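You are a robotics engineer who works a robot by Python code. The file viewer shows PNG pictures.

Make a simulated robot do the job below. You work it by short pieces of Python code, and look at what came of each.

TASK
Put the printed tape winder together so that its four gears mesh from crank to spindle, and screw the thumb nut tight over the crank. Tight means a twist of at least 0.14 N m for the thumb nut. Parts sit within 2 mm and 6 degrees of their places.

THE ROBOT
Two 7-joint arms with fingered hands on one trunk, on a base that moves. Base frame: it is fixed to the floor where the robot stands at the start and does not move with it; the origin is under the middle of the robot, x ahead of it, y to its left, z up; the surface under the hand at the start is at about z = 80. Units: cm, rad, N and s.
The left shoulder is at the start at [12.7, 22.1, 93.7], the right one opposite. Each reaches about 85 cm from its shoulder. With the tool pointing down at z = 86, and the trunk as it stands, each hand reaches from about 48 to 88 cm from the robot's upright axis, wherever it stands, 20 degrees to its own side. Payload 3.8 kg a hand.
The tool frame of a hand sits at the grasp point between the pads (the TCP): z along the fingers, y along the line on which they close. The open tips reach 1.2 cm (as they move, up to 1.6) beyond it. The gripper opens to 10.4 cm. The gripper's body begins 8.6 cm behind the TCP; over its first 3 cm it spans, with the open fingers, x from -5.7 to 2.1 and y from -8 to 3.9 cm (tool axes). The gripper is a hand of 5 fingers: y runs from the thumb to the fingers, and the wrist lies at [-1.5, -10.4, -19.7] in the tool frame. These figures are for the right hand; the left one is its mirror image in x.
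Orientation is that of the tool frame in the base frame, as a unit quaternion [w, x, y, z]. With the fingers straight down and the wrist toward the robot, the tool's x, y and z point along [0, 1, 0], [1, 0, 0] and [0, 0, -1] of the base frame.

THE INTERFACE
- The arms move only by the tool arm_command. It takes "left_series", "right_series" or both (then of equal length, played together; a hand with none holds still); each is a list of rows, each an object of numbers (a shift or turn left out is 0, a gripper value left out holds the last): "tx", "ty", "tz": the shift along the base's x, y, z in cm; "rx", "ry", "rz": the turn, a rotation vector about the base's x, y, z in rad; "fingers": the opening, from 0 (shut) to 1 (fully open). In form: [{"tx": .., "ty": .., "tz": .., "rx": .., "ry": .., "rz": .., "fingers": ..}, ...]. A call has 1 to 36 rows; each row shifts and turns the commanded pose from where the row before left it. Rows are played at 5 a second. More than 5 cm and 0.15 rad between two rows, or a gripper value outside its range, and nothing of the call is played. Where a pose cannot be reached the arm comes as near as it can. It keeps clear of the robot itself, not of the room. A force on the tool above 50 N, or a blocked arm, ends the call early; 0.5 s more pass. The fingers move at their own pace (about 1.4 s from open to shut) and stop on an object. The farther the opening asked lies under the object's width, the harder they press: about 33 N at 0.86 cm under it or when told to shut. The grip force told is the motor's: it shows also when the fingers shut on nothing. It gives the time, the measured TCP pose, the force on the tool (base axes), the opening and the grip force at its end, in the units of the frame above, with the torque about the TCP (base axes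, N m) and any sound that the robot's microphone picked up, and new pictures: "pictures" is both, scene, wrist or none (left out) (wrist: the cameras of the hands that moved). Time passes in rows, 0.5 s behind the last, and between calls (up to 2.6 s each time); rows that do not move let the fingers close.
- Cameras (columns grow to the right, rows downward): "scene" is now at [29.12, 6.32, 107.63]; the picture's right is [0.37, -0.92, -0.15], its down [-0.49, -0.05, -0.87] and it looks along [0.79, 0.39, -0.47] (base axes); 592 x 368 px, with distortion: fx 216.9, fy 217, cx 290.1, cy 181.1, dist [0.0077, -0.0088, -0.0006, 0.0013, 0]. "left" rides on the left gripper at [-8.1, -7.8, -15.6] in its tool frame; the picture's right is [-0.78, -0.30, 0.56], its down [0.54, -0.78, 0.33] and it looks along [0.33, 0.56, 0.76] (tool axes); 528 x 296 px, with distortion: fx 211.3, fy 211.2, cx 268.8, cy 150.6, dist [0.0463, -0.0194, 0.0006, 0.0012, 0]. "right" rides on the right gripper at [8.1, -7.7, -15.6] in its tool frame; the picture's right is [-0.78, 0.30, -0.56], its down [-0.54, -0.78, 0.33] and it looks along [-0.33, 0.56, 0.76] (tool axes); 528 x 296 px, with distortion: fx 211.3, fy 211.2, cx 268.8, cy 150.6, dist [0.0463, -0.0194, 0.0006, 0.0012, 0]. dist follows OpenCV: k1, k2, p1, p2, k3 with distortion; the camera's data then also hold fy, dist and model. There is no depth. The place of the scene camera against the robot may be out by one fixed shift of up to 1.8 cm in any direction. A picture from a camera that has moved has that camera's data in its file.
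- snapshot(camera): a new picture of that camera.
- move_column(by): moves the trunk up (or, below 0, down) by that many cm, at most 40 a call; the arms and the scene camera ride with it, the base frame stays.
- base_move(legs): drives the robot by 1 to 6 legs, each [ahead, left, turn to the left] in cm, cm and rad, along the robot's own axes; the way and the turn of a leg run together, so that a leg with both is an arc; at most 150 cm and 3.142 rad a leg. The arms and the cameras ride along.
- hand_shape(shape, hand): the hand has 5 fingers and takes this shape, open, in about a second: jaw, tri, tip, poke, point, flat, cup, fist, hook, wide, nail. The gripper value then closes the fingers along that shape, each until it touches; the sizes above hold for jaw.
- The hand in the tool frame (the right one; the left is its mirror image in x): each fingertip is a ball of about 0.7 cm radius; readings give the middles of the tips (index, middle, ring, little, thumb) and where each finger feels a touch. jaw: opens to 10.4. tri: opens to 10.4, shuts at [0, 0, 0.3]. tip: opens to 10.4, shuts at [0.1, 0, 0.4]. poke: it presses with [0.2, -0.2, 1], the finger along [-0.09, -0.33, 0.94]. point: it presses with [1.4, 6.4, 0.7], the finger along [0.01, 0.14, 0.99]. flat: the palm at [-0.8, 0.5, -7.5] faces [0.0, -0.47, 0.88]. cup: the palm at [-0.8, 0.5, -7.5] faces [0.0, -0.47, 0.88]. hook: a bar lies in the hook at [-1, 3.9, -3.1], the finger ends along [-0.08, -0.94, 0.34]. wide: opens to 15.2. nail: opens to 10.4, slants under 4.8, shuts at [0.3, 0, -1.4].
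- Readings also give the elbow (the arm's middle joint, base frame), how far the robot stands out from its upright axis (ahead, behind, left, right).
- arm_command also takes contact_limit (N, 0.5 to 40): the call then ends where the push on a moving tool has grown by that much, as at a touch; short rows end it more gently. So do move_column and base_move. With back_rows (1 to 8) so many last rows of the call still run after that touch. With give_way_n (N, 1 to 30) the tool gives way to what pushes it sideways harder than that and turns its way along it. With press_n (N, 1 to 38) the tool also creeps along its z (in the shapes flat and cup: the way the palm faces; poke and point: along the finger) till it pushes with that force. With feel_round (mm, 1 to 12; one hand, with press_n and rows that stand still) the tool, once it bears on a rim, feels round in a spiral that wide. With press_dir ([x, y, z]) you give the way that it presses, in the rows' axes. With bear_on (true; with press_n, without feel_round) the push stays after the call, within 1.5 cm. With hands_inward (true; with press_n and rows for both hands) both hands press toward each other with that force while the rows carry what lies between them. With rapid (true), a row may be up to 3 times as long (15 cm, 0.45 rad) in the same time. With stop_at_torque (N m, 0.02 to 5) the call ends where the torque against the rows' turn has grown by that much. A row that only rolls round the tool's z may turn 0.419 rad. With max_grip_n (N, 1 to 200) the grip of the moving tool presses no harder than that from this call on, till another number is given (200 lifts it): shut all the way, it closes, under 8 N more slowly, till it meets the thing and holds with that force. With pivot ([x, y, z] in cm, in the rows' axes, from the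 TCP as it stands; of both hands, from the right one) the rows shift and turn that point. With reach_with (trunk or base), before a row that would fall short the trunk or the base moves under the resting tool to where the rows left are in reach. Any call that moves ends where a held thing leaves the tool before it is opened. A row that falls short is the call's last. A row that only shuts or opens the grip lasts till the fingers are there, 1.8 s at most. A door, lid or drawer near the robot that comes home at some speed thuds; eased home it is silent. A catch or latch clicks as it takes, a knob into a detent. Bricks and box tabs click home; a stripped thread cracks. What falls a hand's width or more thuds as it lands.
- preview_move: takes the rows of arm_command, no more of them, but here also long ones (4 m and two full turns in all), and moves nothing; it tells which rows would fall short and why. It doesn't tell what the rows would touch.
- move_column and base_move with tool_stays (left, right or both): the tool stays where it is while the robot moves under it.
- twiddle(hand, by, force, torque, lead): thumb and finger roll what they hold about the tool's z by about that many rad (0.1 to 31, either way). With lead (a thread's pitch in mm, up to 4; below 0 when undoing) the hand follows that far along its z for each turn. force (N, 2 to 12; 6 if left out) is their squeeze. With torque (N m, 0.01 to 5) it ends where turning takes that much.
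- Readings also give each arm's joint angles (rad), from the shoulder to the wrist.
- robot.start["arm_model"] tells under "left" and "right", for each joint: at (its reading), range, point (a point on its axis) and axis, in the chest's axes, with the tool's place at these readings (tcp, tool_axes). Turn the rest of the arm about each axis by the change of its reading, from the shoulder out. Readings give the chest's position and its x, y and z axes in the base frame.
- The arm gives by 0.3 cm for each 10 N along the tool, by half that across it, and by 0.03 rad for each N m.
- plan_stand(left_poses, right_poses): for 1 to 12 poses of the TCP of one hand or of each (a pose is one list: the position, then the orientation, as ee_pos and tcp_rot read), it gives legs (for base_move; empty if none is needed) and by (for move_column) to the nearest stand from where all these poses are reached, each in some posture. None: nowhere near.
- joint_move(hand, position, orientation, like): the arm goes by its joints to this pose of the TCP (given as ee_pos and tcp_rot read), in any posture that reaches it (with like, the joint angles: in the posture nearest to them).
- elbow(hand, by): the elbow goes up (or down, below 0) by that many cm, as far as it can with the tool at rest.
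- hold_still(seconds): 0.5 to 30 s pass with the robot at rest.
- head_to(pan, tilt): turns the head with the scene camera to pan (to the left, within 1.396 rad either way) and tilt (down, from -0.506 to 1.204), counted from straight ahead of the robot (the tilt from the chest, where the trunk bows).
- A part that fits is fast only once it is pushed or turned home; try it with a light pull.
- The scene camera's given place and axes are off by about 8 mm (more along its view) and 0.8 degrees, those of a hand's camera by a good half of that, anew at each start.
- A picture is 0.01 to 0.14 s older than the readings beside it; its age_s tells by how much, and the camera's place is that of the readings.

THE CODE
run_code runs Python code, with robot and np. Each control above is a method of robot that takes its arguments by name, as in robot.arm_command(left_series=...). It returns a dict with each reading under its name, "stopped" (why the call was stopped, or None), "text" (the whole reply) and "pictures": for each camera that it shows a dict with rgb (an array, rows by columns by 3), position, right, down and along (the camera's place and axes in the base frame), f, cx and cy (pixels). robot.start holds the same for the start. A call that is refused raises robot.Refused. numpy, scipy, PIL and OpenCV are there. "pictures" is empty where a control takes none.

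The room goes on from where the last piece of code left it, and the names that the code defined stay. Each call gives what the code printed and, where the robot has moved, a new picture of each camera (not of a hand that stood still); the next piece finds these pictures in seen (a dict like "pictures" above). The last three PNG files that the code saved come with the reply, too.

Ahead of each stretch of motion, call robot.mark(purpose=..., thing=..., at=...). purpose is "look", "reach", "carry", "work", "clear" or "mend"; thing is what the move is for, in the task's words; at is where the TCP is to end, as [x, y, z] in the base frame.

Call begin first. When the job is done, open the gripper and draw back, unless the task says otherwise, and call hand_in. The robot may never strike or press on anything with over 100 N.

Request:
begin()

```text
The code runs in /workdir/runs/start0.
clock: 0.0
left_ee_pos: [39.61, 44.51, 113.04]
left_tcp_rot: [0.0, 0.708, 0.707, -0.001]
left_wrist_force: [0.8, -0.1, 0.8]
left_ft_torque: [-0.02, -0.02, -0.01]
left_gripper_width: 10.39
left_grip_force: 0.0
left_shape: jaw
left_fingertips: [[-0.63, 5.8, 0.36], [1.06, 5.93, 0.44], [2.8, 5.98, -0.02], [4.25, 5.76, -1.9], [0.02, -5.9, 0.25]]
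left_joint angles: [0.733, 1.962, 0.644, 1.55, 1.941, -1.848, 0.209]
left_elbow: [11.31, 48.09, 106.56]
right_ee_pos: [46.44, -0.85, 110.3]
right_tcp_rot: [0.002, 0.708, 0.706, 0.0]
right_wrist_force: [0.8, -0.7, 0.7]
right_ft_torque: [-0.01, 0.0, 0.02]
right_gripper_width: 10.34
right_grip_force: 0.0
right_shape: jaw
right_fingertips: [[0.58, 5.83, 0.29], [-1.07, 5.9, 0.4], [-2.8, 5.98, -0.06], [-4.33, 5.65, -1.89], [-0.06, -5.94, 0.21]]
right_joint angles: [2.609, 0.4, -1.122, 1.627, -1.571, 2.0, -1.913]
right_elbow: [34.9, -31.14, 110.87]
trunk travel left (down, up): [-5.0, 40.6]
robot x, y, heading: [-0.1, 0.04, -0.0]
stands out: [54.1, 31.8, 56.6, 36.9]
chest position: [8.36, 1.32, 95.51]
chest axes: [[0.9129, -0.0056, -0.408], [0.0, 0.9999, -0.0138], [0.4081, 0.0126, 0.9129]]
head pan, tilt: [0.414, 0.099]
at 0 s; pictures: scene, right, left
```

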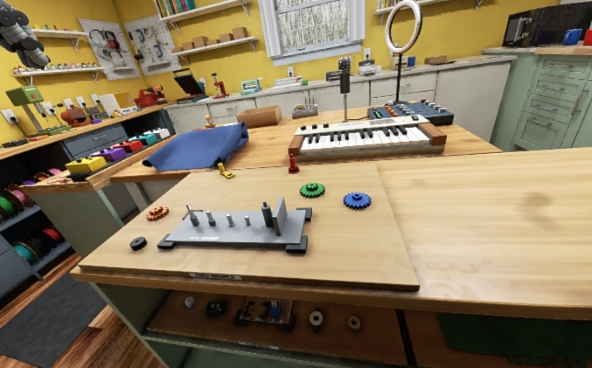

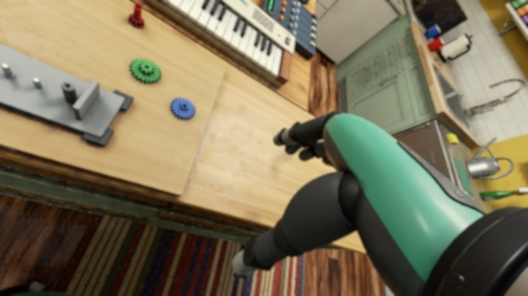

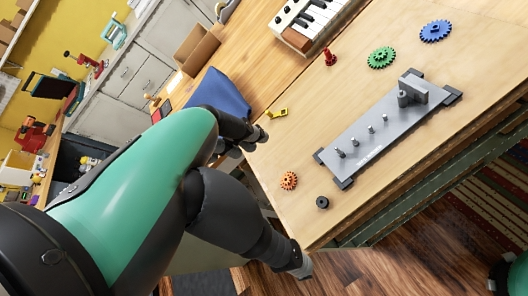

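```python
import cv2, json
from PIL import Image
S=robot.start
print(S.keys())
print(S['text'] if 'text' in S else '')
for k,p in S['pictures'].items():
    print(k,{a:(b if a!='rgb' else b.shape) for a,b in p.items()})
print(S['arm_model'])
def big(p,box=None,s=4,name='a.png'):
    im=Image.fromarray(np.asarray(p['rgb']).astype('uint8'))
    if box: im=im.crop(box)
    im=im.resize((im.width*s,im.height*s),Image.BICUBIC); im.save(name)
big(S['pictures']['scene'],(110,140,410,300),5,'s.png')
big(S['pictures']['left'],(240,0,500,230),5,'l.png')
big(S['pictures']['right'],(0,0,240,160),5,'r.png')
```

```text
dict_keys(['stopped', 'text', 'clock', 'left_ee_pos', 'left_tcp_rot', 'left_wrist_force', 'left_ft_torque', 'left_gripper_width', 'left_grip_force', 'left_shape', 'left_fingertips', 'left_joint angles', 'left_elbow', 'right_ee_pos', 'right_tcp_rot', 'right_wrist_force', 'right_ft_torque', 'right_gripper_width', 'right_grip_force', 'right_shape', 'right_fingertips', 'right_joint angles', 'right_elbow', 'trunk travel left (down, up)', 'robot x, y, heading', 'stands out', 'chest position', 'chest axes', 'head pan, tilt', 'pictures', 'arm_model'])
clock: 0.0
left_ee_pos: [39.61, 44.51, 113.04]
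left_tcp_rot: [0.0, 0.708, 0.707, -0.001]
left_wrist_force: [0.8, -0.1, 0.8]
left_ft_torque: [-0.02, -0.02, -0.01]
left_gripper_width: 10.39
left_grip_force: 0.0
left_shape: jaw
left_fingertips: [[-0.63, 5.8, 0.36], [1.06, 5.93, 0.44], [2.8, 5.98, -0.02], [4.25, 5.76, -1.9], [0.02, -5.9, 0.25]]
left_joint angles: [0.733, 1.962, 0.644, 1.55, 1.941, -1.848, 0.209]
left_elbow: [11.31, 48.09, 106.56]
right_ee_pos: [46.44, -0.85, 110.3]
right_tcp_rot: [0.002, 0.708, 0.706, 0.0]
right_wrist_force: [0.8, -0.7, 0.7]
right_ft_torque: [-0.01, 0.0, 0.02]
right_gripper_width: 10.34
right_grip_force: 0.0
right_shape: jaw
right_fingertips: [[0.58, 5.83, 0.29], [-1.07, 5.9, 0.4], [-2.8, 5.98, -0.06], [-4.33, 5.65, -1.89], [-0.06, -5.94, 0.21]]
right_joint angles: [2.609, 0.4, -1.122, 1.627, -1.571, 2.0, -1.913]
right_elbow: [34.9, -31.14, 110.87]
trunk travel left (down, up): [-5.0, 40.6]
robot x, y, heading: [-0.1, 0.04, -0.0]
stands out: [54.1, 31.8, 56.6, 36.9]
chest position: [8.36, 1.32, 95.51]
chest axes: [[0.9129, -0.0056, -0.408], [0.0, 0.9999, -0.0138], [0.4081, 0.0126, 0.9129]]
head pan, tilt: [0.414, 0.099]
scene {'position': array([ 29.12,   6.32, 107.63]), 'right': array([ 0.367 , -0.9178, -0.1514]), 'down': array([-0.4886, -0.0517, -0.871 ]), 'along': array([ 0.7916,  0.3936, -0.4674]), 'f': 216.9, 'cx': 290.1, 'cy': 181.1, 'fy': 217.0, 'dist': array([ 0.0077, -0.0088, -0.0006,  0.0013,  0.    ]), 'model': 'radial', 'age_s': 0.043, 'rgb': (368, 592, 3)}
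right {'position': array([ 38.73,   7.13, 125.89]), 'right': array([ 0.2959, -0.7742,  0.5595]), 'down': array([-0.7762, -0.5362, -0.3316]), 'along': array([ 0.5568, -0.3361, -0.7596]), 'f': 211.3, 'cx': 268.8, 'cy': 150.6, 'fy': 211.2, 'dist': array([ 0.0463, -0.0194,  0.0006,  0.0012,  0.    ]), 'model': 'radial', 'age_s': 0.029, 'rgb': (296, 528, 3)}
left {'position': array([ 31.78,  36.39, 128.72]), 'right': array([-0.2987, -0.7774, -0.5536]), 'down': array([-0.7766,  0.5352, -0.3325]), 'along': array([ 0.5548,  0.3307, -0.7634]), 'f': 211.3, 'cx': 268.8, 'cy': 150.6, 'fy': 211.2, 'dist': array([ 0.0463, -0.0194,  0.0006,  0.0012,  0.    ]), 'model': 'radial', 'age_s': 0.034, 'rgb': (296, 528, 3)}
{'left': {'at': [0.73321, 1.96245, 0.64455, 1.55038, 1.94116, -1.84761, 0.20961], 'range': [[-1.15192, 2.96706], [-0.40143, 2.56563], [-2.56563, 2.56563], [0.03491, 2.51327], [-2.86234, 2.86234], [-2.00713, 2.00713], [-3.00197, 3.00197]], 'point': [[4.66, 13.91, 0.26], [4.62, 20.82, 0.35], [2.36, 28.87, 2.95], [-2.24, 46.95, 11.81], [-0.65, 47.36, 22.59], [4.38, 42.43, 43.75], [9.17, 42.53, 41.06]], 'axis': [[0.0056, -0.9999, -0.0126], [0.7481, -0.0042, 0.6636], [0.2585, -0.9192, -0.2972], [0.938, 0.3123, -0.1501], [-0.2255, 0.2212, -0.9488], [-0.0943, -0.9743, -0.2047], [-0.8711, -0.0188, 0.4907]], 'slides': [False, False, False, False, False, False, False], 'tcp': [21.85, 41.4, 29.83], 'tool_axes': [[-0.0081, 0.9997, 0.024], [0.9164, -0.0022, 0.4003], [0.4002, 0.0252, -0.9161]]}, 'right': {'at': [2.60927, 0.40003, -1.12277, 1.627, -1.57132, 2.00032, -1.91236], 'range': [[-1.15192, 2.96706], [-0.40143, 2.56563], [-2.56563, 2.56563], [0.03491, 2.51327], [-2.86234, 2.86234], [-2.00713, 2.00713], [-3.00197, 3.00197]], 'point': [[4.84, -16.5, -0.12], [4.87, -23.4, -0.21], [9.04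, -26.88, 6.67], [18.19, -32.55, 24.29], [17.23, -24.73, 31.84], [12.27, -5.93, 42.75], [17.07, -5.82, 40.06]], 'axis': [[0.0056, -0.9999, -0.0126], [0.8577, 0.0113, -0.514], [0.4757, -0.3967, 0.7851], [-0.8575, -0.4079, 0.3135], [-0.2223, 0.8434, 0.4892], [-0.4636, 0.35, -0.814], [0.8724, 0.0195, -0.4884]], 'slides': [False, False, False, False, False, False, False], 'tcp': [29.76, -3.94, 28.94], 'tool_axes': [[-0.0092, 0.9997, 0.0236], [0.9153, -0.0011, 0.4027], [0.4026, 0.0253, -0.915]]}}
at 0 s; pictures: s.png, l.png, r.png
```

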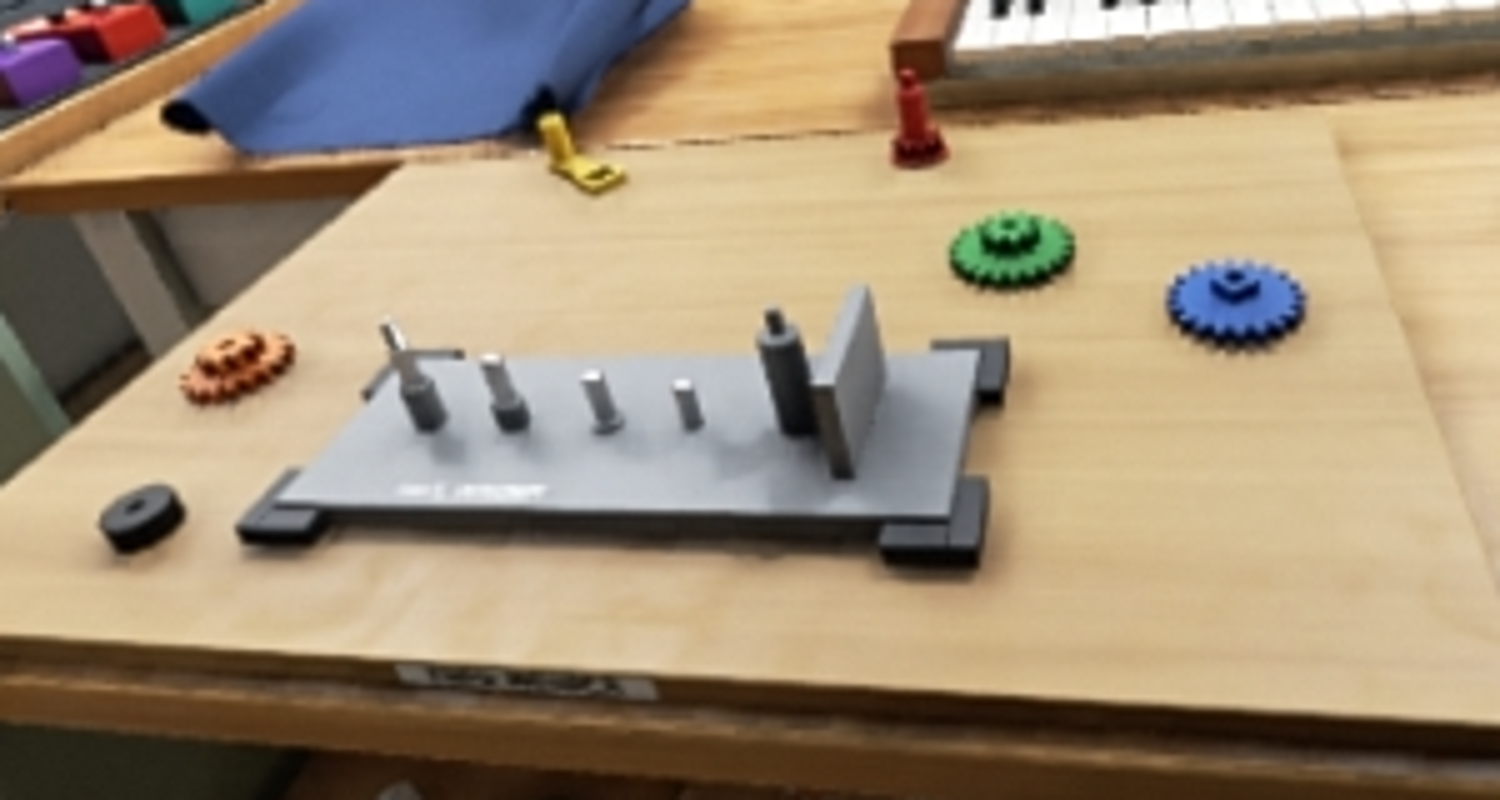

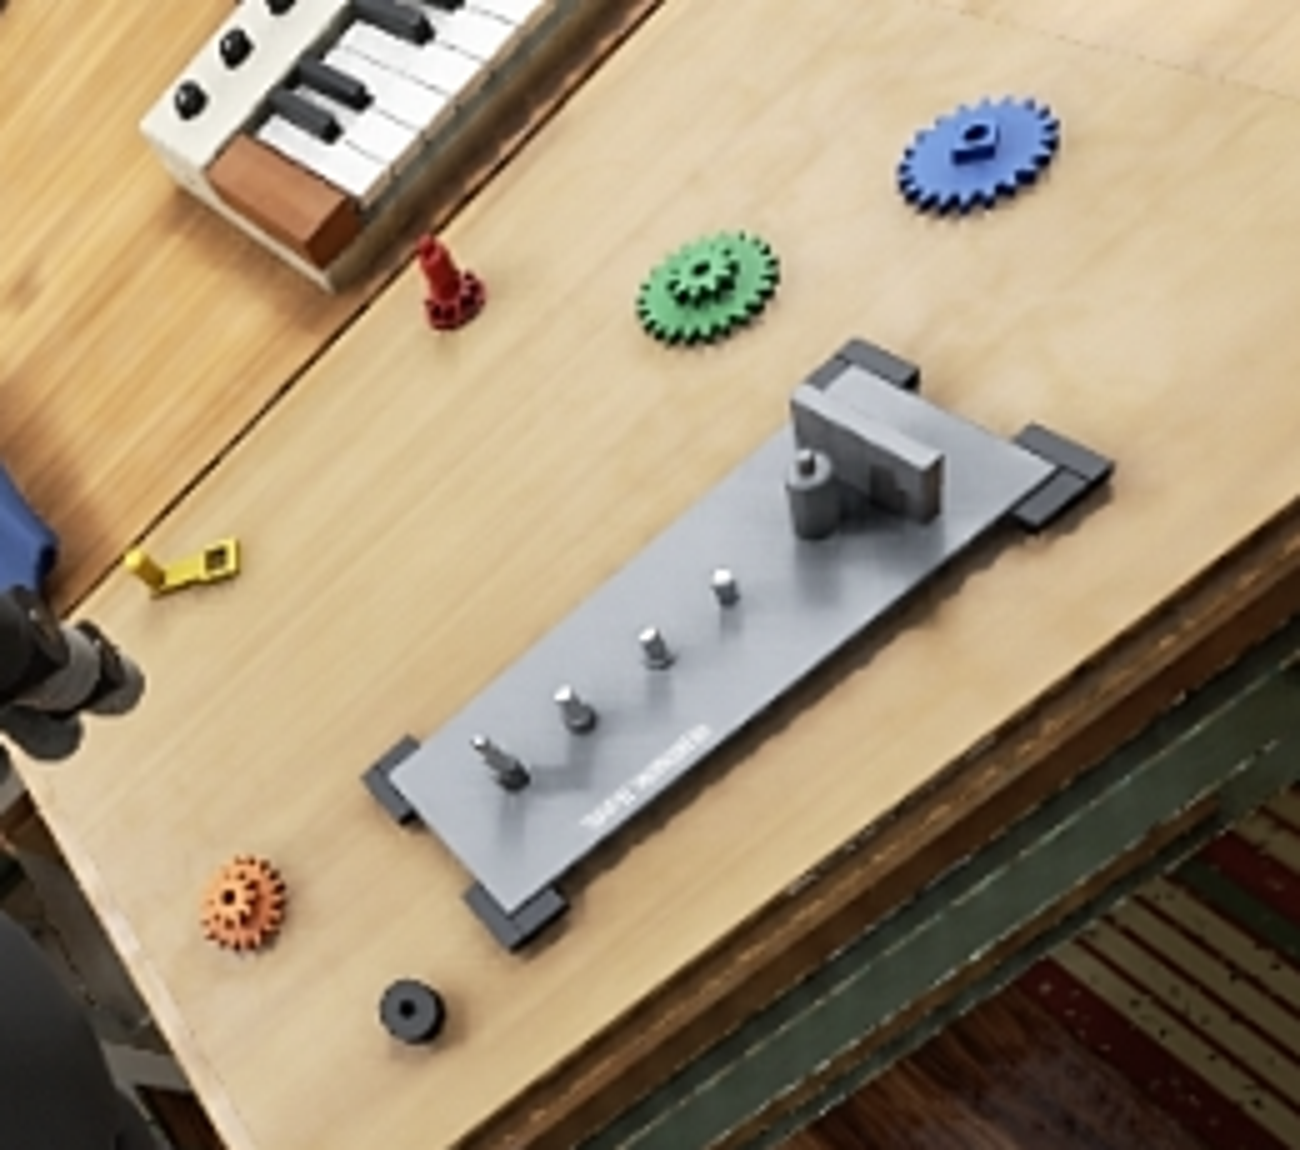

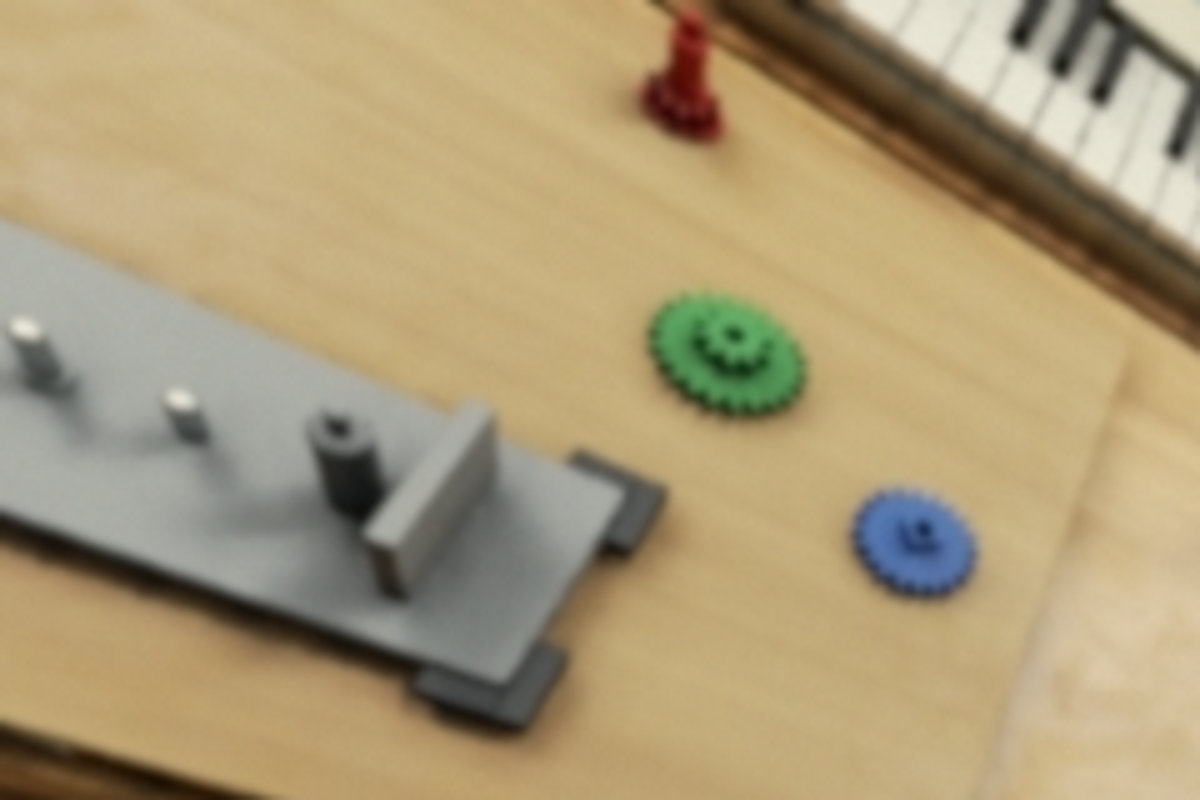

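```python
from scipy.spatial.transform import Rotation as R
def avg(cam,n=6):
    ps=[robot.snapshot(camera=cam)['pictures'][cam] for i in range(n)]
    p=dict(ps[-1]); p['rgb']=np.mean([q['rgb'].astype(float) for q in ps],0); return p
def K(p): return np.array([[p['f'],0,p['cx']],[0,p['fy'],p['cy']],[0,0,1.]])
def Rc(p):
    M=np.array([p['right'],p['down'],p['along']]); u,_,v=np.linalg.svd(M); return u@v
def ray(p,uv):
    n=cv2.undistortPoints(np.array([[uv]],float),K(p),np.array(p['dist']))[0,0]
    d=Rc(p).T@np.array([n[0],n[1],1]); return d/np.linalg.norm(d)
def proj(p,X):
    X=np.atleast_2d(np.array(X,float)); c=(X-p['position'])@Rc(p).T
    return cv2.projectPoints(c,np.zeros(3),np.zeros(3),K(p),np.array(p['dist']))[0][:,0]
def onz(p,uv,z):
    d=ray(p,uv); return p['position']+d*(z-p['position'][2])/d[2]
def tri(obs):
    A=np.zeros((3,3));b=np.zeros(3)
    for p,uv in obs:
        d=ray(p,uv);M=np.eye(3)-np.outer(d,d);A+=M;b+=M@p['position']
    X=np.linalg.solve(A,b); return X,[np.round(proj(p,X)[0]-uv,1) for p,uv in obs]
def zoom(p,box,s,name,pts=None,grid=10,gamma=1.0):
    x0,y0,x1,y1=box
    a=np.clip(np.asarray(p['rgb'],float),0,255)
    a=255*(a/255)**gamma
    M=np.array([[s,0,-x0*s],[0,s,-y0*s]],float)
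    im=cv2.warpAffine(a.astype(np.float32),M,((x1-x0)*s,(y1-y0)*s),flags=cv2.INTER_LANCZOS4)
    im=np.ascontiguousarray(np.clip(im,0,255).astype('uint8'))
    if grid:
        for x in range((x0//grid+1)*grid,x1,grid):
            cv2.line(im,((x-x0)*s,0),((x-x0)*s,8),(255,0,0),1);cv2.putText(im,str(x),((x-x0)*s-12,20),0,0.4,(255,0,0),1)
        for y in range((y0//grid+1)*grid,y1,grid):
            cv2.line(im,(0,(y-y0)*s),(8,(y-y0)*s),(255,0,0),1);cv2.putText(im,str(y),(10,(y-y0)*s+4),0,0.4,(255,0,0),1)
    if pts is not None:
        for u,v in pts: cv2.circle(im,(int(round((u-x0)*s)),int(round((v-y0)*s))),1,(255,0,255),-1)
    Image.fromarray(im).save(name)
s0=avg('scene');l0=avg('left');r0=avg('right')
print(s0['position'],l0['position'],r0['position'])
zoom(s0,(120,145,380,265),6,'s.png')
zoom(l0,(255,10,465,220),6,'l.png')
zoom(r0,(0,0,210,150),6,'r.png')
```

```text
[ 29.12   6.32 107.63] [ 31.78  36.39 128.72] [ 38.73   7.13 125.89]
at 0 s; pictures: s.png, l.png, r.png
```

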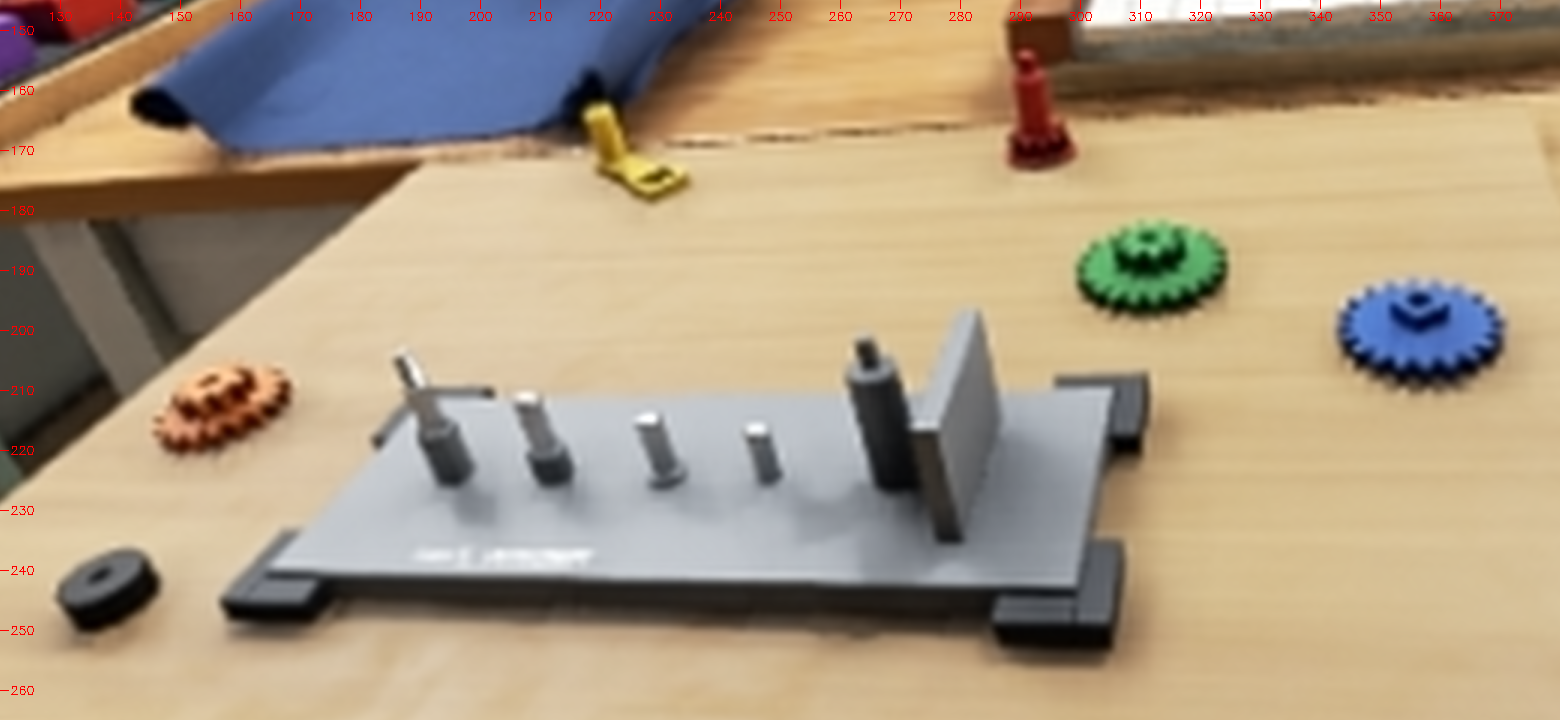

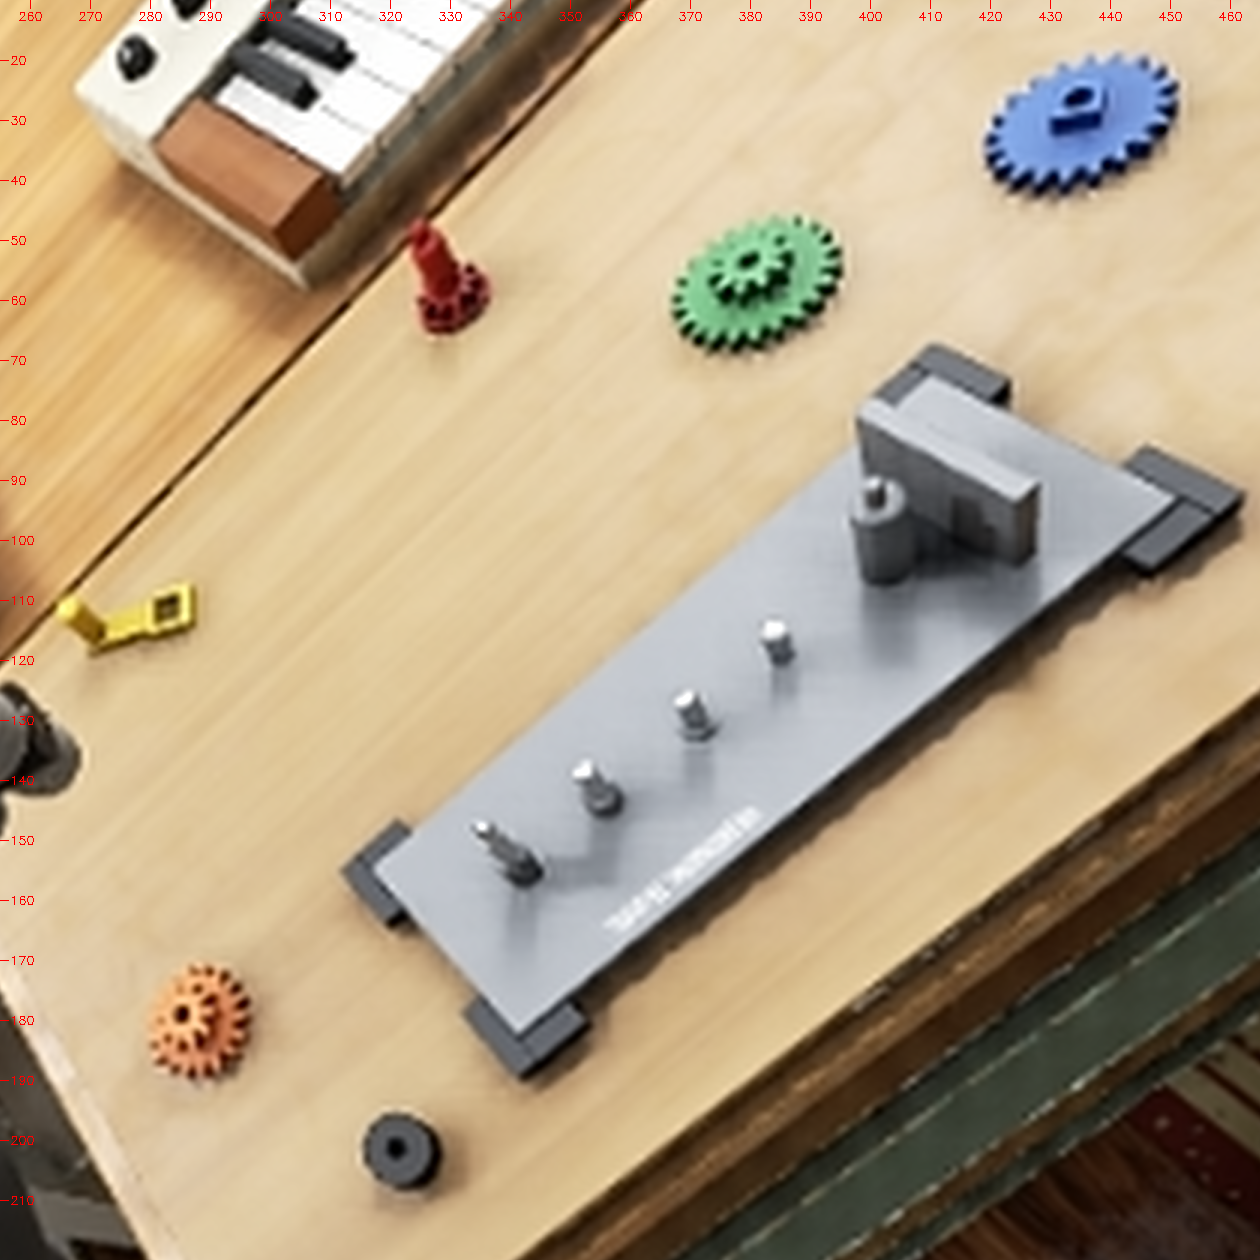

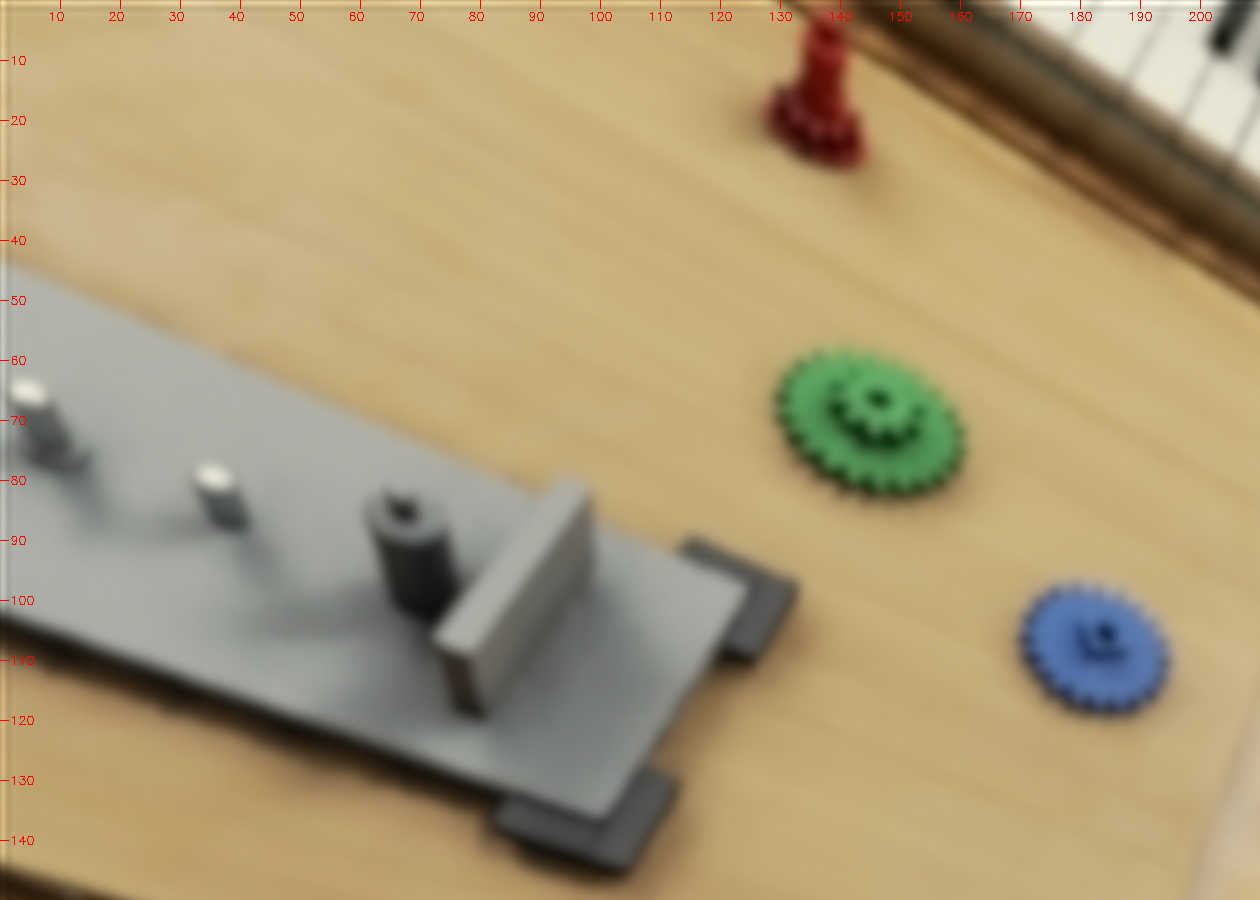

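```python
fs=lambda x,y:(120+x/6,145+y/6)
fl=lambda x,y:(255+x/6,10+y/6)
fr=lambda x,y:(x/6,y/6)
F={
'p1':[fs(403,357),fl(483,828),None],
'p2':[fs(527,399),fl(584,769),None],
'p3':[fs(649,419),fl(687,699),fr(27,391)],
'p4':[fs(757,429),fl(775,630),fr(213,476)],
'p1b':[fs(453,474),fl(527,871),None],
'p4b':[fs(767,476),fl(783,654),fr(232,520)],
'blue':[fs(1419,299),fl(1079,97),fr(1106,632)],
'green':[fs(1148,238),fl(749,261),fr(879,399)],
'orange':[fs(211,381),fl(181,1013),None],
'nut':[fs(101,575),fl(396,1148),None],
'red':[fs(1026,53),fl(420,222),None],
'crankhole':[fs(657,176),fl(168,606),None],
'knob':[fs(598,108),fl(68,606),None],
'cFL':[fs(265,573),fl(521,1034),None],
'cFR':[fs(1077,586),fl(1175,499),fr(603,817)],
'cBR':[fs(1112,389),fl(931,375),fr(750,592)],
'roller':[fs(866,342),fl(876,483),fr(398,497)],
}
P0={}
for k,v in F.items():
    ob=[(p,uv) for p,uv in zip((s0,l0,r0),v) if uv is not None]
    X,e=tri(ob);P0[k]=X;print(k,X.round(2),e, tri(ob[1:])[0].round(2) if len(ob)==3 else '',tri(ob[:2])[0].round(2) if len(ob)==3 else '')
for a,b in(('p1','p2'),('p2','p3'),('p3','p4')):print(np.linalg.norm((P0[a]-P0[b])[:2]))
zoom(l0,(270,160,340,215),18,'s.png')
zoom(l0,(360,10,460,75),14,'l.png')
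zoom(l0,(255,40,345,125),14,'r.png')
```

```text
p1 [52.33 39.96 87.67] [array([ 0.6, -0.6]), array([0.2, 0.7])]  
p2 [53.06 36.21 86.01] [array([ 0.6, -0.7]), array([0.2, 0.8])]  
p3 [53.89 32.36 85.33] [array([ 0.4, -1.6]), array([-1. ,  0.4]), array([0.3, 2.7])] [53.79 32.24 85.88] [53.72 32.22 85.27]
p4 [54.55 28.91 84.95] [array([ 0.3, -1.7]), array([-1. ,  0.6]), array([0.5, 2.5])] [54.43 28.82 85.56] [54.39 28.77 84.89]
p1b [52.15 39.82 83.14] [array([ 0.6, -0.7]), array([0.2, 0.7])]  
p4b [54.46 28.9  83.19] [array([ 0.8, -1.7]), array([-0.8,  0.7]), array([-0.2,  2. ])] [54.42 28.79 83.68] [54.28 28.8  83.19]
blue [66.53 10.92 83.67] [array([ 0.5, -1.8]), array([-1. ,  1.7]), array([0.2, 1.1])] [66.19 11.01 84.43] [66.44 10.84 83.63]
green [69.31 21.01 83.66] [array([ 0.5, -1.4]), array([-0.7,  1.1]), array([0.1, 1.2])] [69.03 20.96 84.28] [69.18 20.94 83.63]
orange [54.53 54.68 83.27] [array([ 0.4, -0.4]), array([0.1, 0.4])]  
nut [45.63 48.97 82.75] [array([ 0.3, -0.2]), array([0.1, 0.2])]  
red [78.94 29.19 87.01] [array([ 0.7, -1. ]), array([0. , 1.4])]  
crankhole [74.06 47.64 82.48] [array([ 0.5, -0.7]), array([0.1, 0.9])]  
knob [75.52 51.4  85.31] [array([ 0.4, -0.5]), array([0.1, 0.6])]  
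cFL [47.08 43.   82.81] [array([ 0.5, -0.4]), array([0.1, 0.5])]  
cFR [52.25 18.02 83.06] [array([-0.1, -1.6]), array([-1.2,  0.6]), array([0.5, 1.9])] [52.14 18.07 83.67] [52.12 17.88 83.01]
cBR [60.75 19.7  83.05] [array([ 0.6, -1.4]), array([-0.6,  1.1]), array([0., 1.])] [60.62 19.67 83.55] [60.64 19.64 83.05]
roller [55.29 24.73 88.13] [array([ 0.4, -1.9]), array([-0.8,  1.3]), array([0.8, 1.9])] [55.14 24.67 88.74] [55.21 24.61 88.05]
3.8184437909663798
3.9359620733143292
3.5121754199170114
at 0 s; pictures: s.png, l.png, r.png
```

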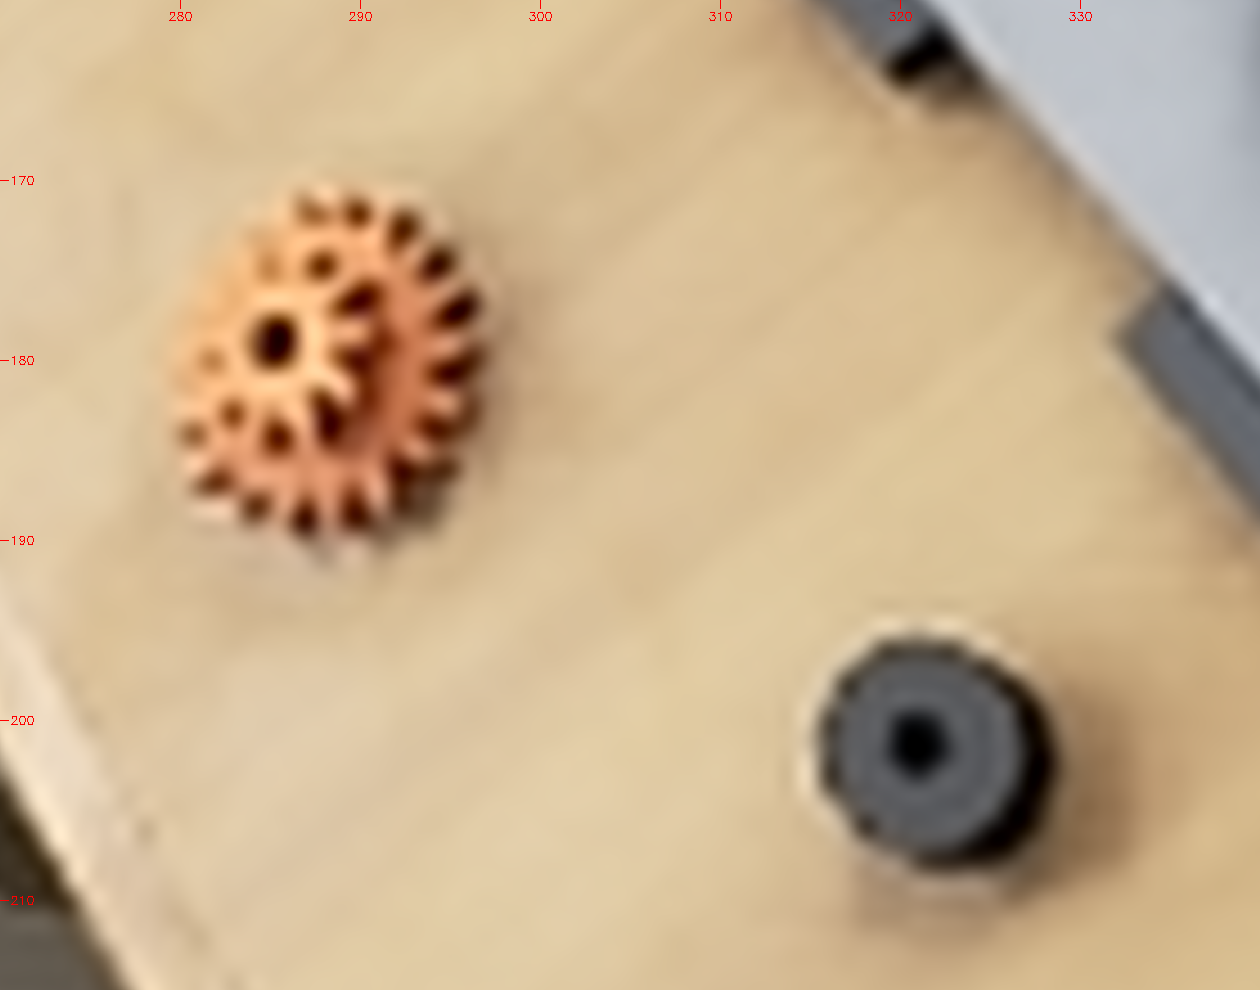

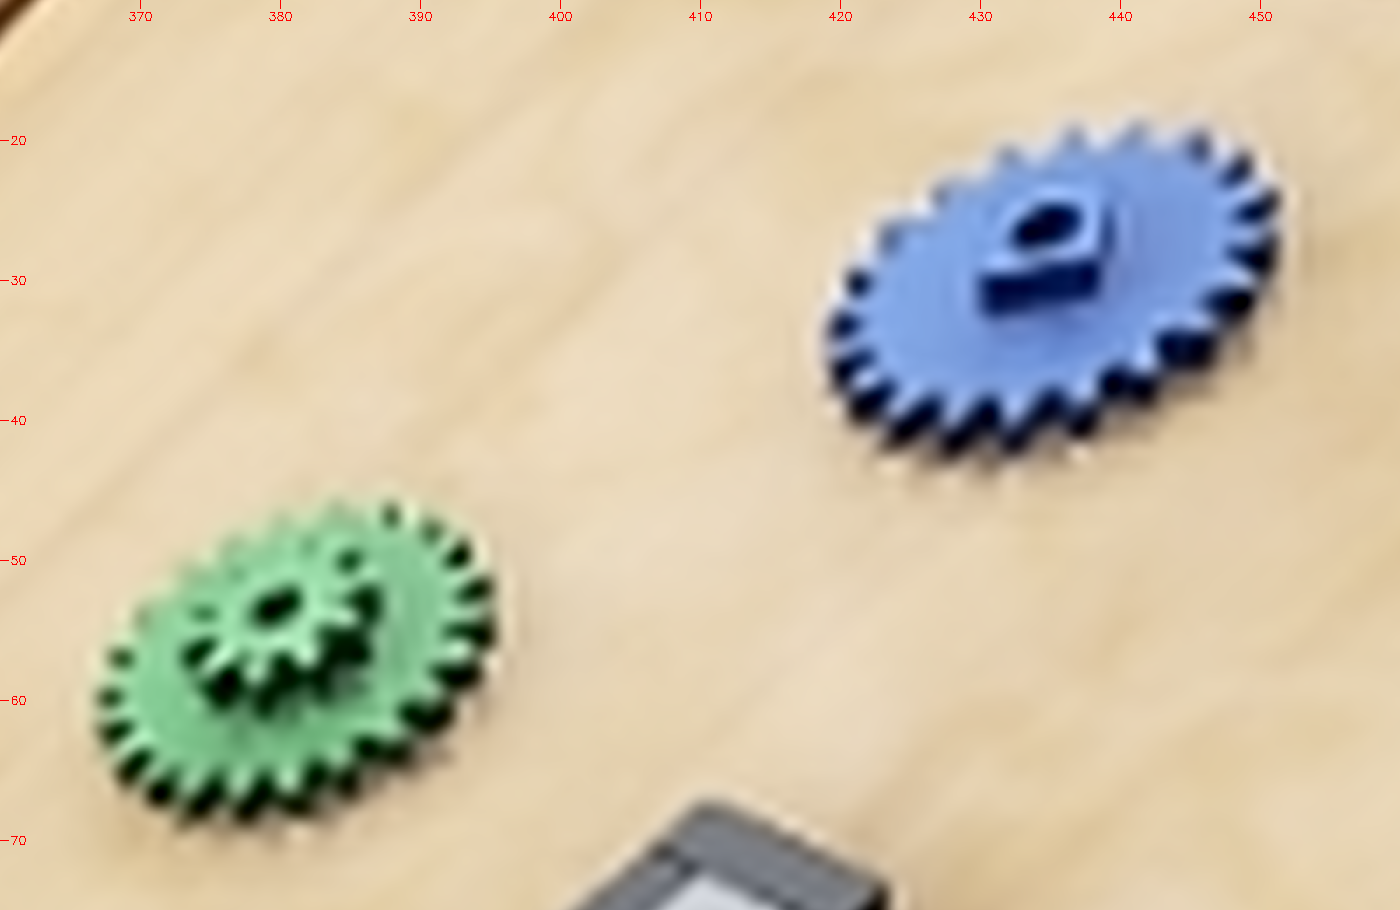

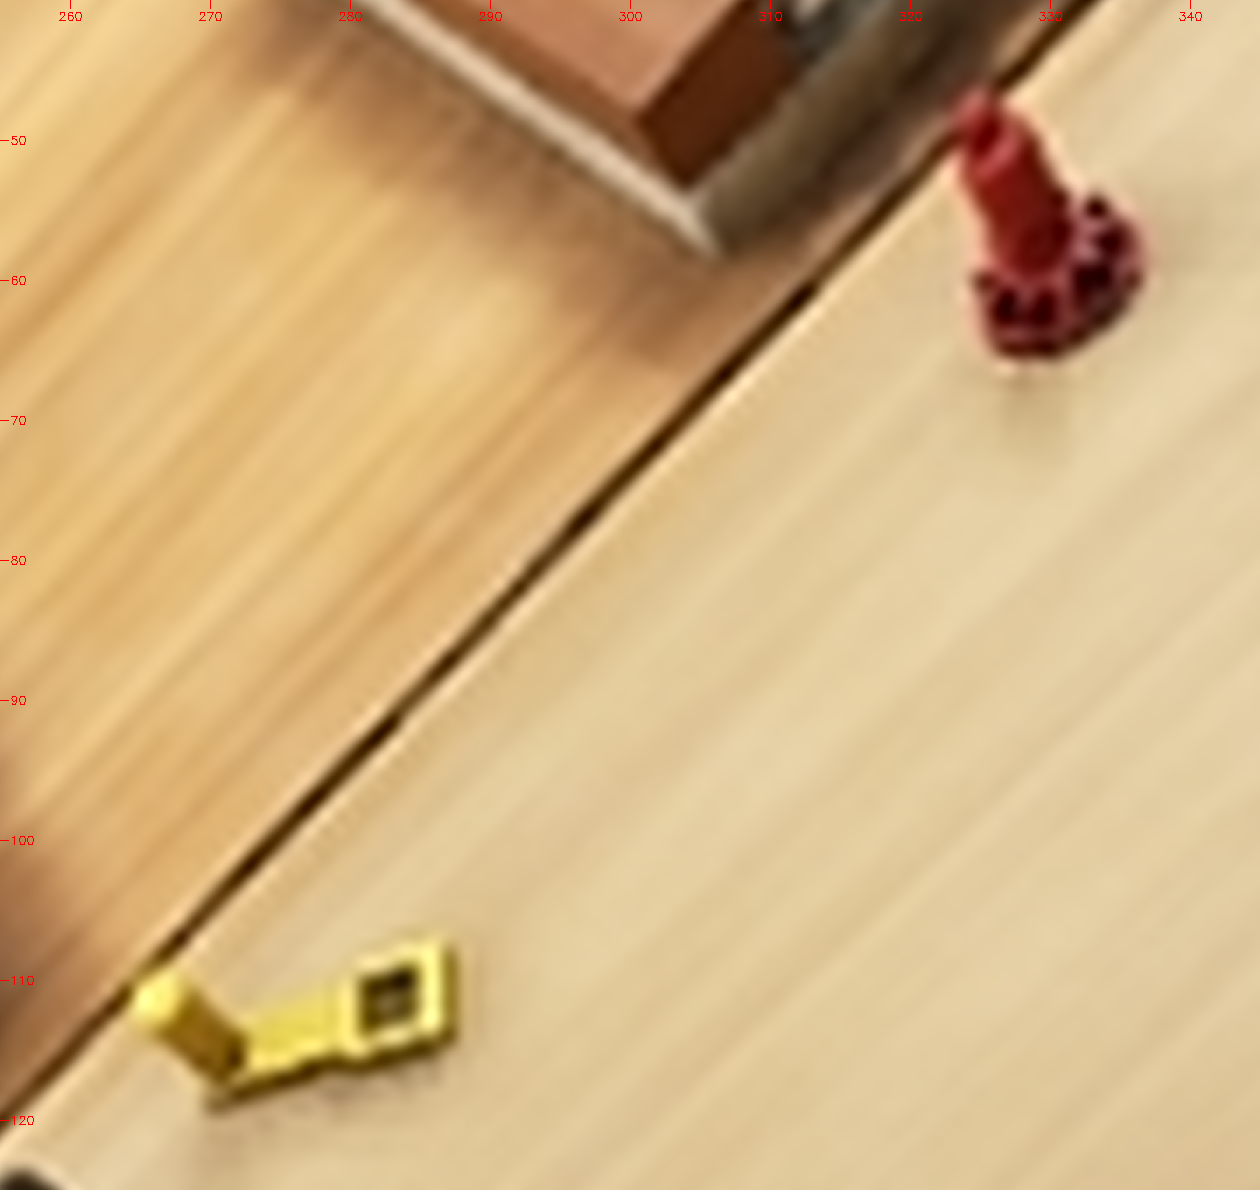

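```python
R0=R.from_matrix(np.array([[0,1,0],[1,0,0],[0,0,-1.]]).T)
def Ry(yaw): return R.from_rotvec([0,0,yaw])*R0
def q(r):
    x=r.as_quat(); return [float(x[3]),float(x[0]),float(x[1]),float(x[2])]
def rq(w): return R.from_quat([w[1],w[2],w[3],w[0]])
st=S
def pose(s=None):
    s=s or st; return np.array(s['left_ee_pos'],float),rq(s['left_tcp_rot'])
def row(d,rv=(0,0,0),f=None):
    r=dict(tx=float(d[0]),ty=float(d[1]),tz=float(d[2]),rx=float(rv[0]),ry=float(rv[1]),rz=float(rv[2]))
    if f is not None: r['fingers']=float(f)
    return r
def prev(targets):
    p,r=pose();rows=[]
    for P,yaw in targets:
        rr=Ry(yaw);rows.append(row(np.array(P)-p,(rr*r.inv()).as_rotvec()));p=np.array(P);r=rr
    return robot.preview_move(left_series=rows)['text']
for nm,P,yaw in [('red',[79,29.2,85],0.2),('crank',[74,47.6,82.7],0.2),('crank',[74,47.6,82.7],-0.37),('crank',[74,47.6,82.7],1.2),('blue',[66.5,11,83.5],0.0),('blue',[66.5,11,83.5],-0.6),('p4',[54.5,28.9,86],0.2),('p1',[52.3,40,86],0.2),('nut',[45.6,49,82.7],0.2),('or',[54.5,54.7,83],0.2)]:
    print(nm,yaw,prev([(np.array(P)+[0,0,8],yaw),(P,yaw)]))
poses=[list(P)+q(Ry(y)) for P,y in [([79,29.2,85],0.2),([74,47.6,82.7],0.2),([66.5,11,83.5],0),([54.5,28.9,86],.2),([45.6,49,82.7],.2),([79,29.2,92],0.2),([74,47.6,92],0.2)]]
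print(robot.plan_stand(left_poses=poses)['text'])
def topview(p,c,z,half=4,res=100):
    n=int(2*half*res); g=(np.arange(n)+0.5)/res-half
    X=c[0]-g[:,None]+0*g[None,:];Y=c[1]-g[None,:]+0*g[:,None]
    uv=proj(p,np.c_[X.ravel(),Y.ravel(),np.full(X.size,z)]).reshape(n,n,2).astype(np.float32)
    im=cv2.remap(np.asarray(p['rgb'],np.float32),uv[...,0],uv[...,1],cv2.INTER_LANCZOS4)
    return np.clip(im,0,255).astype('uint8')
ims=[np.hstack([topview(p,P0[k],P0[k][2]-dz,4,50) for k,dz in (('blue',1.0),('green',1.0),('orange',1.0),('crankhole',0))]) for p in (l0,s0)]
Image.fromarray(np.vstack(ims)).save('s.png')
```

```text
red 0.2 left hand would fall short: row 1 (row 1: joint 2 at its end (1 is at the shoulder); short by 1.2 cm and 0.0 rad; another posture of the arm reaches the last pose; with reach_with the robot looks for a place from which the rows are in reach)
left fingertips at the last pose, as now bent (base frame): [[84.9, 29.6, 84.7], [84.7, 31.3, 84.6], [84.5, 33.0, 85.0], [83.9, 34.4, 86.9], [73.3, 27.9, 84.8]]
crank 0.2 every row is in reach
left fingertips at the last pose, as now bent (base frame): [[79.9, 48.0, 82.4], [79.7, 49.7, 82.3], [79.5, 51.4, 82.7], [78.9, 52.8, 84.6], [68.3, 46.3, 82.5]]
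crank -0.37 left hand would fall short: row 1 (row 1: joint 2 at its end (1 is at the shoulder); short by 0.7 cm and 0.0 rad; another posture of the arm reaches the last pose; with reach_with the robot looks for a place from which the rows are in reach)
left fingertips at the last pose, as now bent (base frame): [[79.3, 44.8, 82.4], [80.0, 46.3, 82.3], [80.7, 47.9, 82.7], [81.0, 49.4, 84.6], [68.6, 49.6, 82.5]]
crank 1.2 every row is in reach
left fingertips at the last pose, as now bent (base frame): [[76.8, 52.6, 82.4], [75.3, 53.3, 82.3], [73.7, 54.0, 82.7], [72.2, 54.3, 84.6], [72.0, 41.9, 82.5]]
blue 0.0 every row is in reach
left fingertips at the last pose, as now bent (base frame): [[72.4, 10.2, 83.2], [72.5, 11.9, 83.1], [72.6, 13.6, 83.5], [72.3, 15.1, 85.4], [60.7, 10.9, 83.3]]
blue -0.6 every row is in reach
left fingertips at the last pose, as now bent (base frame): [[71.1, 7.1, 83.2], [72.1, 8.4, 83.1], [73.2, 9.8, 83.5], [73.8, 11.2, 85.4], [61.8, 14.2, 83.3]]
p4 0.2 every row is in reach
left fingertips at the last pose, as now bent (base frame): [[60.4, 29.3, 85.7], [60.2, 31.0, 85.6], [60.0, 32.7, 86.0], [59.4, 34.1, 87.9], [48.8, 27.6, 85.8]]
p1 0.2 every row is in reach
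left fingertips at the last pose, as now bent (base frame): [[58.2, 40.4, 85.7], [58.0, 42.1, 85.6], [57.8, 43.8, 86.0], [57.2, 45.2, 87.9], [46.6, 38.7, 85.8]]
nut 0.2 every row is in reach
left fingertips at the last pose, as now bent (base frame): [[51.5, 49.4, 82.4], [51.3, 51.1, 82.3], [51.1, 52.8, 82.7], [50.5, 54.2, 84.6], [39.9, 47.7, 82.5]]
or 0.2 every row is in reach
left fingertips at the last pose, as now bent (base frame): [[60.4, 55.1, 82.7], [60.2, 56.8, 82.6], [60.0, 58.5, 83.0], [59.4, 59.9, 84.9], [48.8, 53.4, 82.8]]
legs: [[7.5, 7.5, 0.0]]
by: 0.0
at 0 s; pictures: scene, s.png
```

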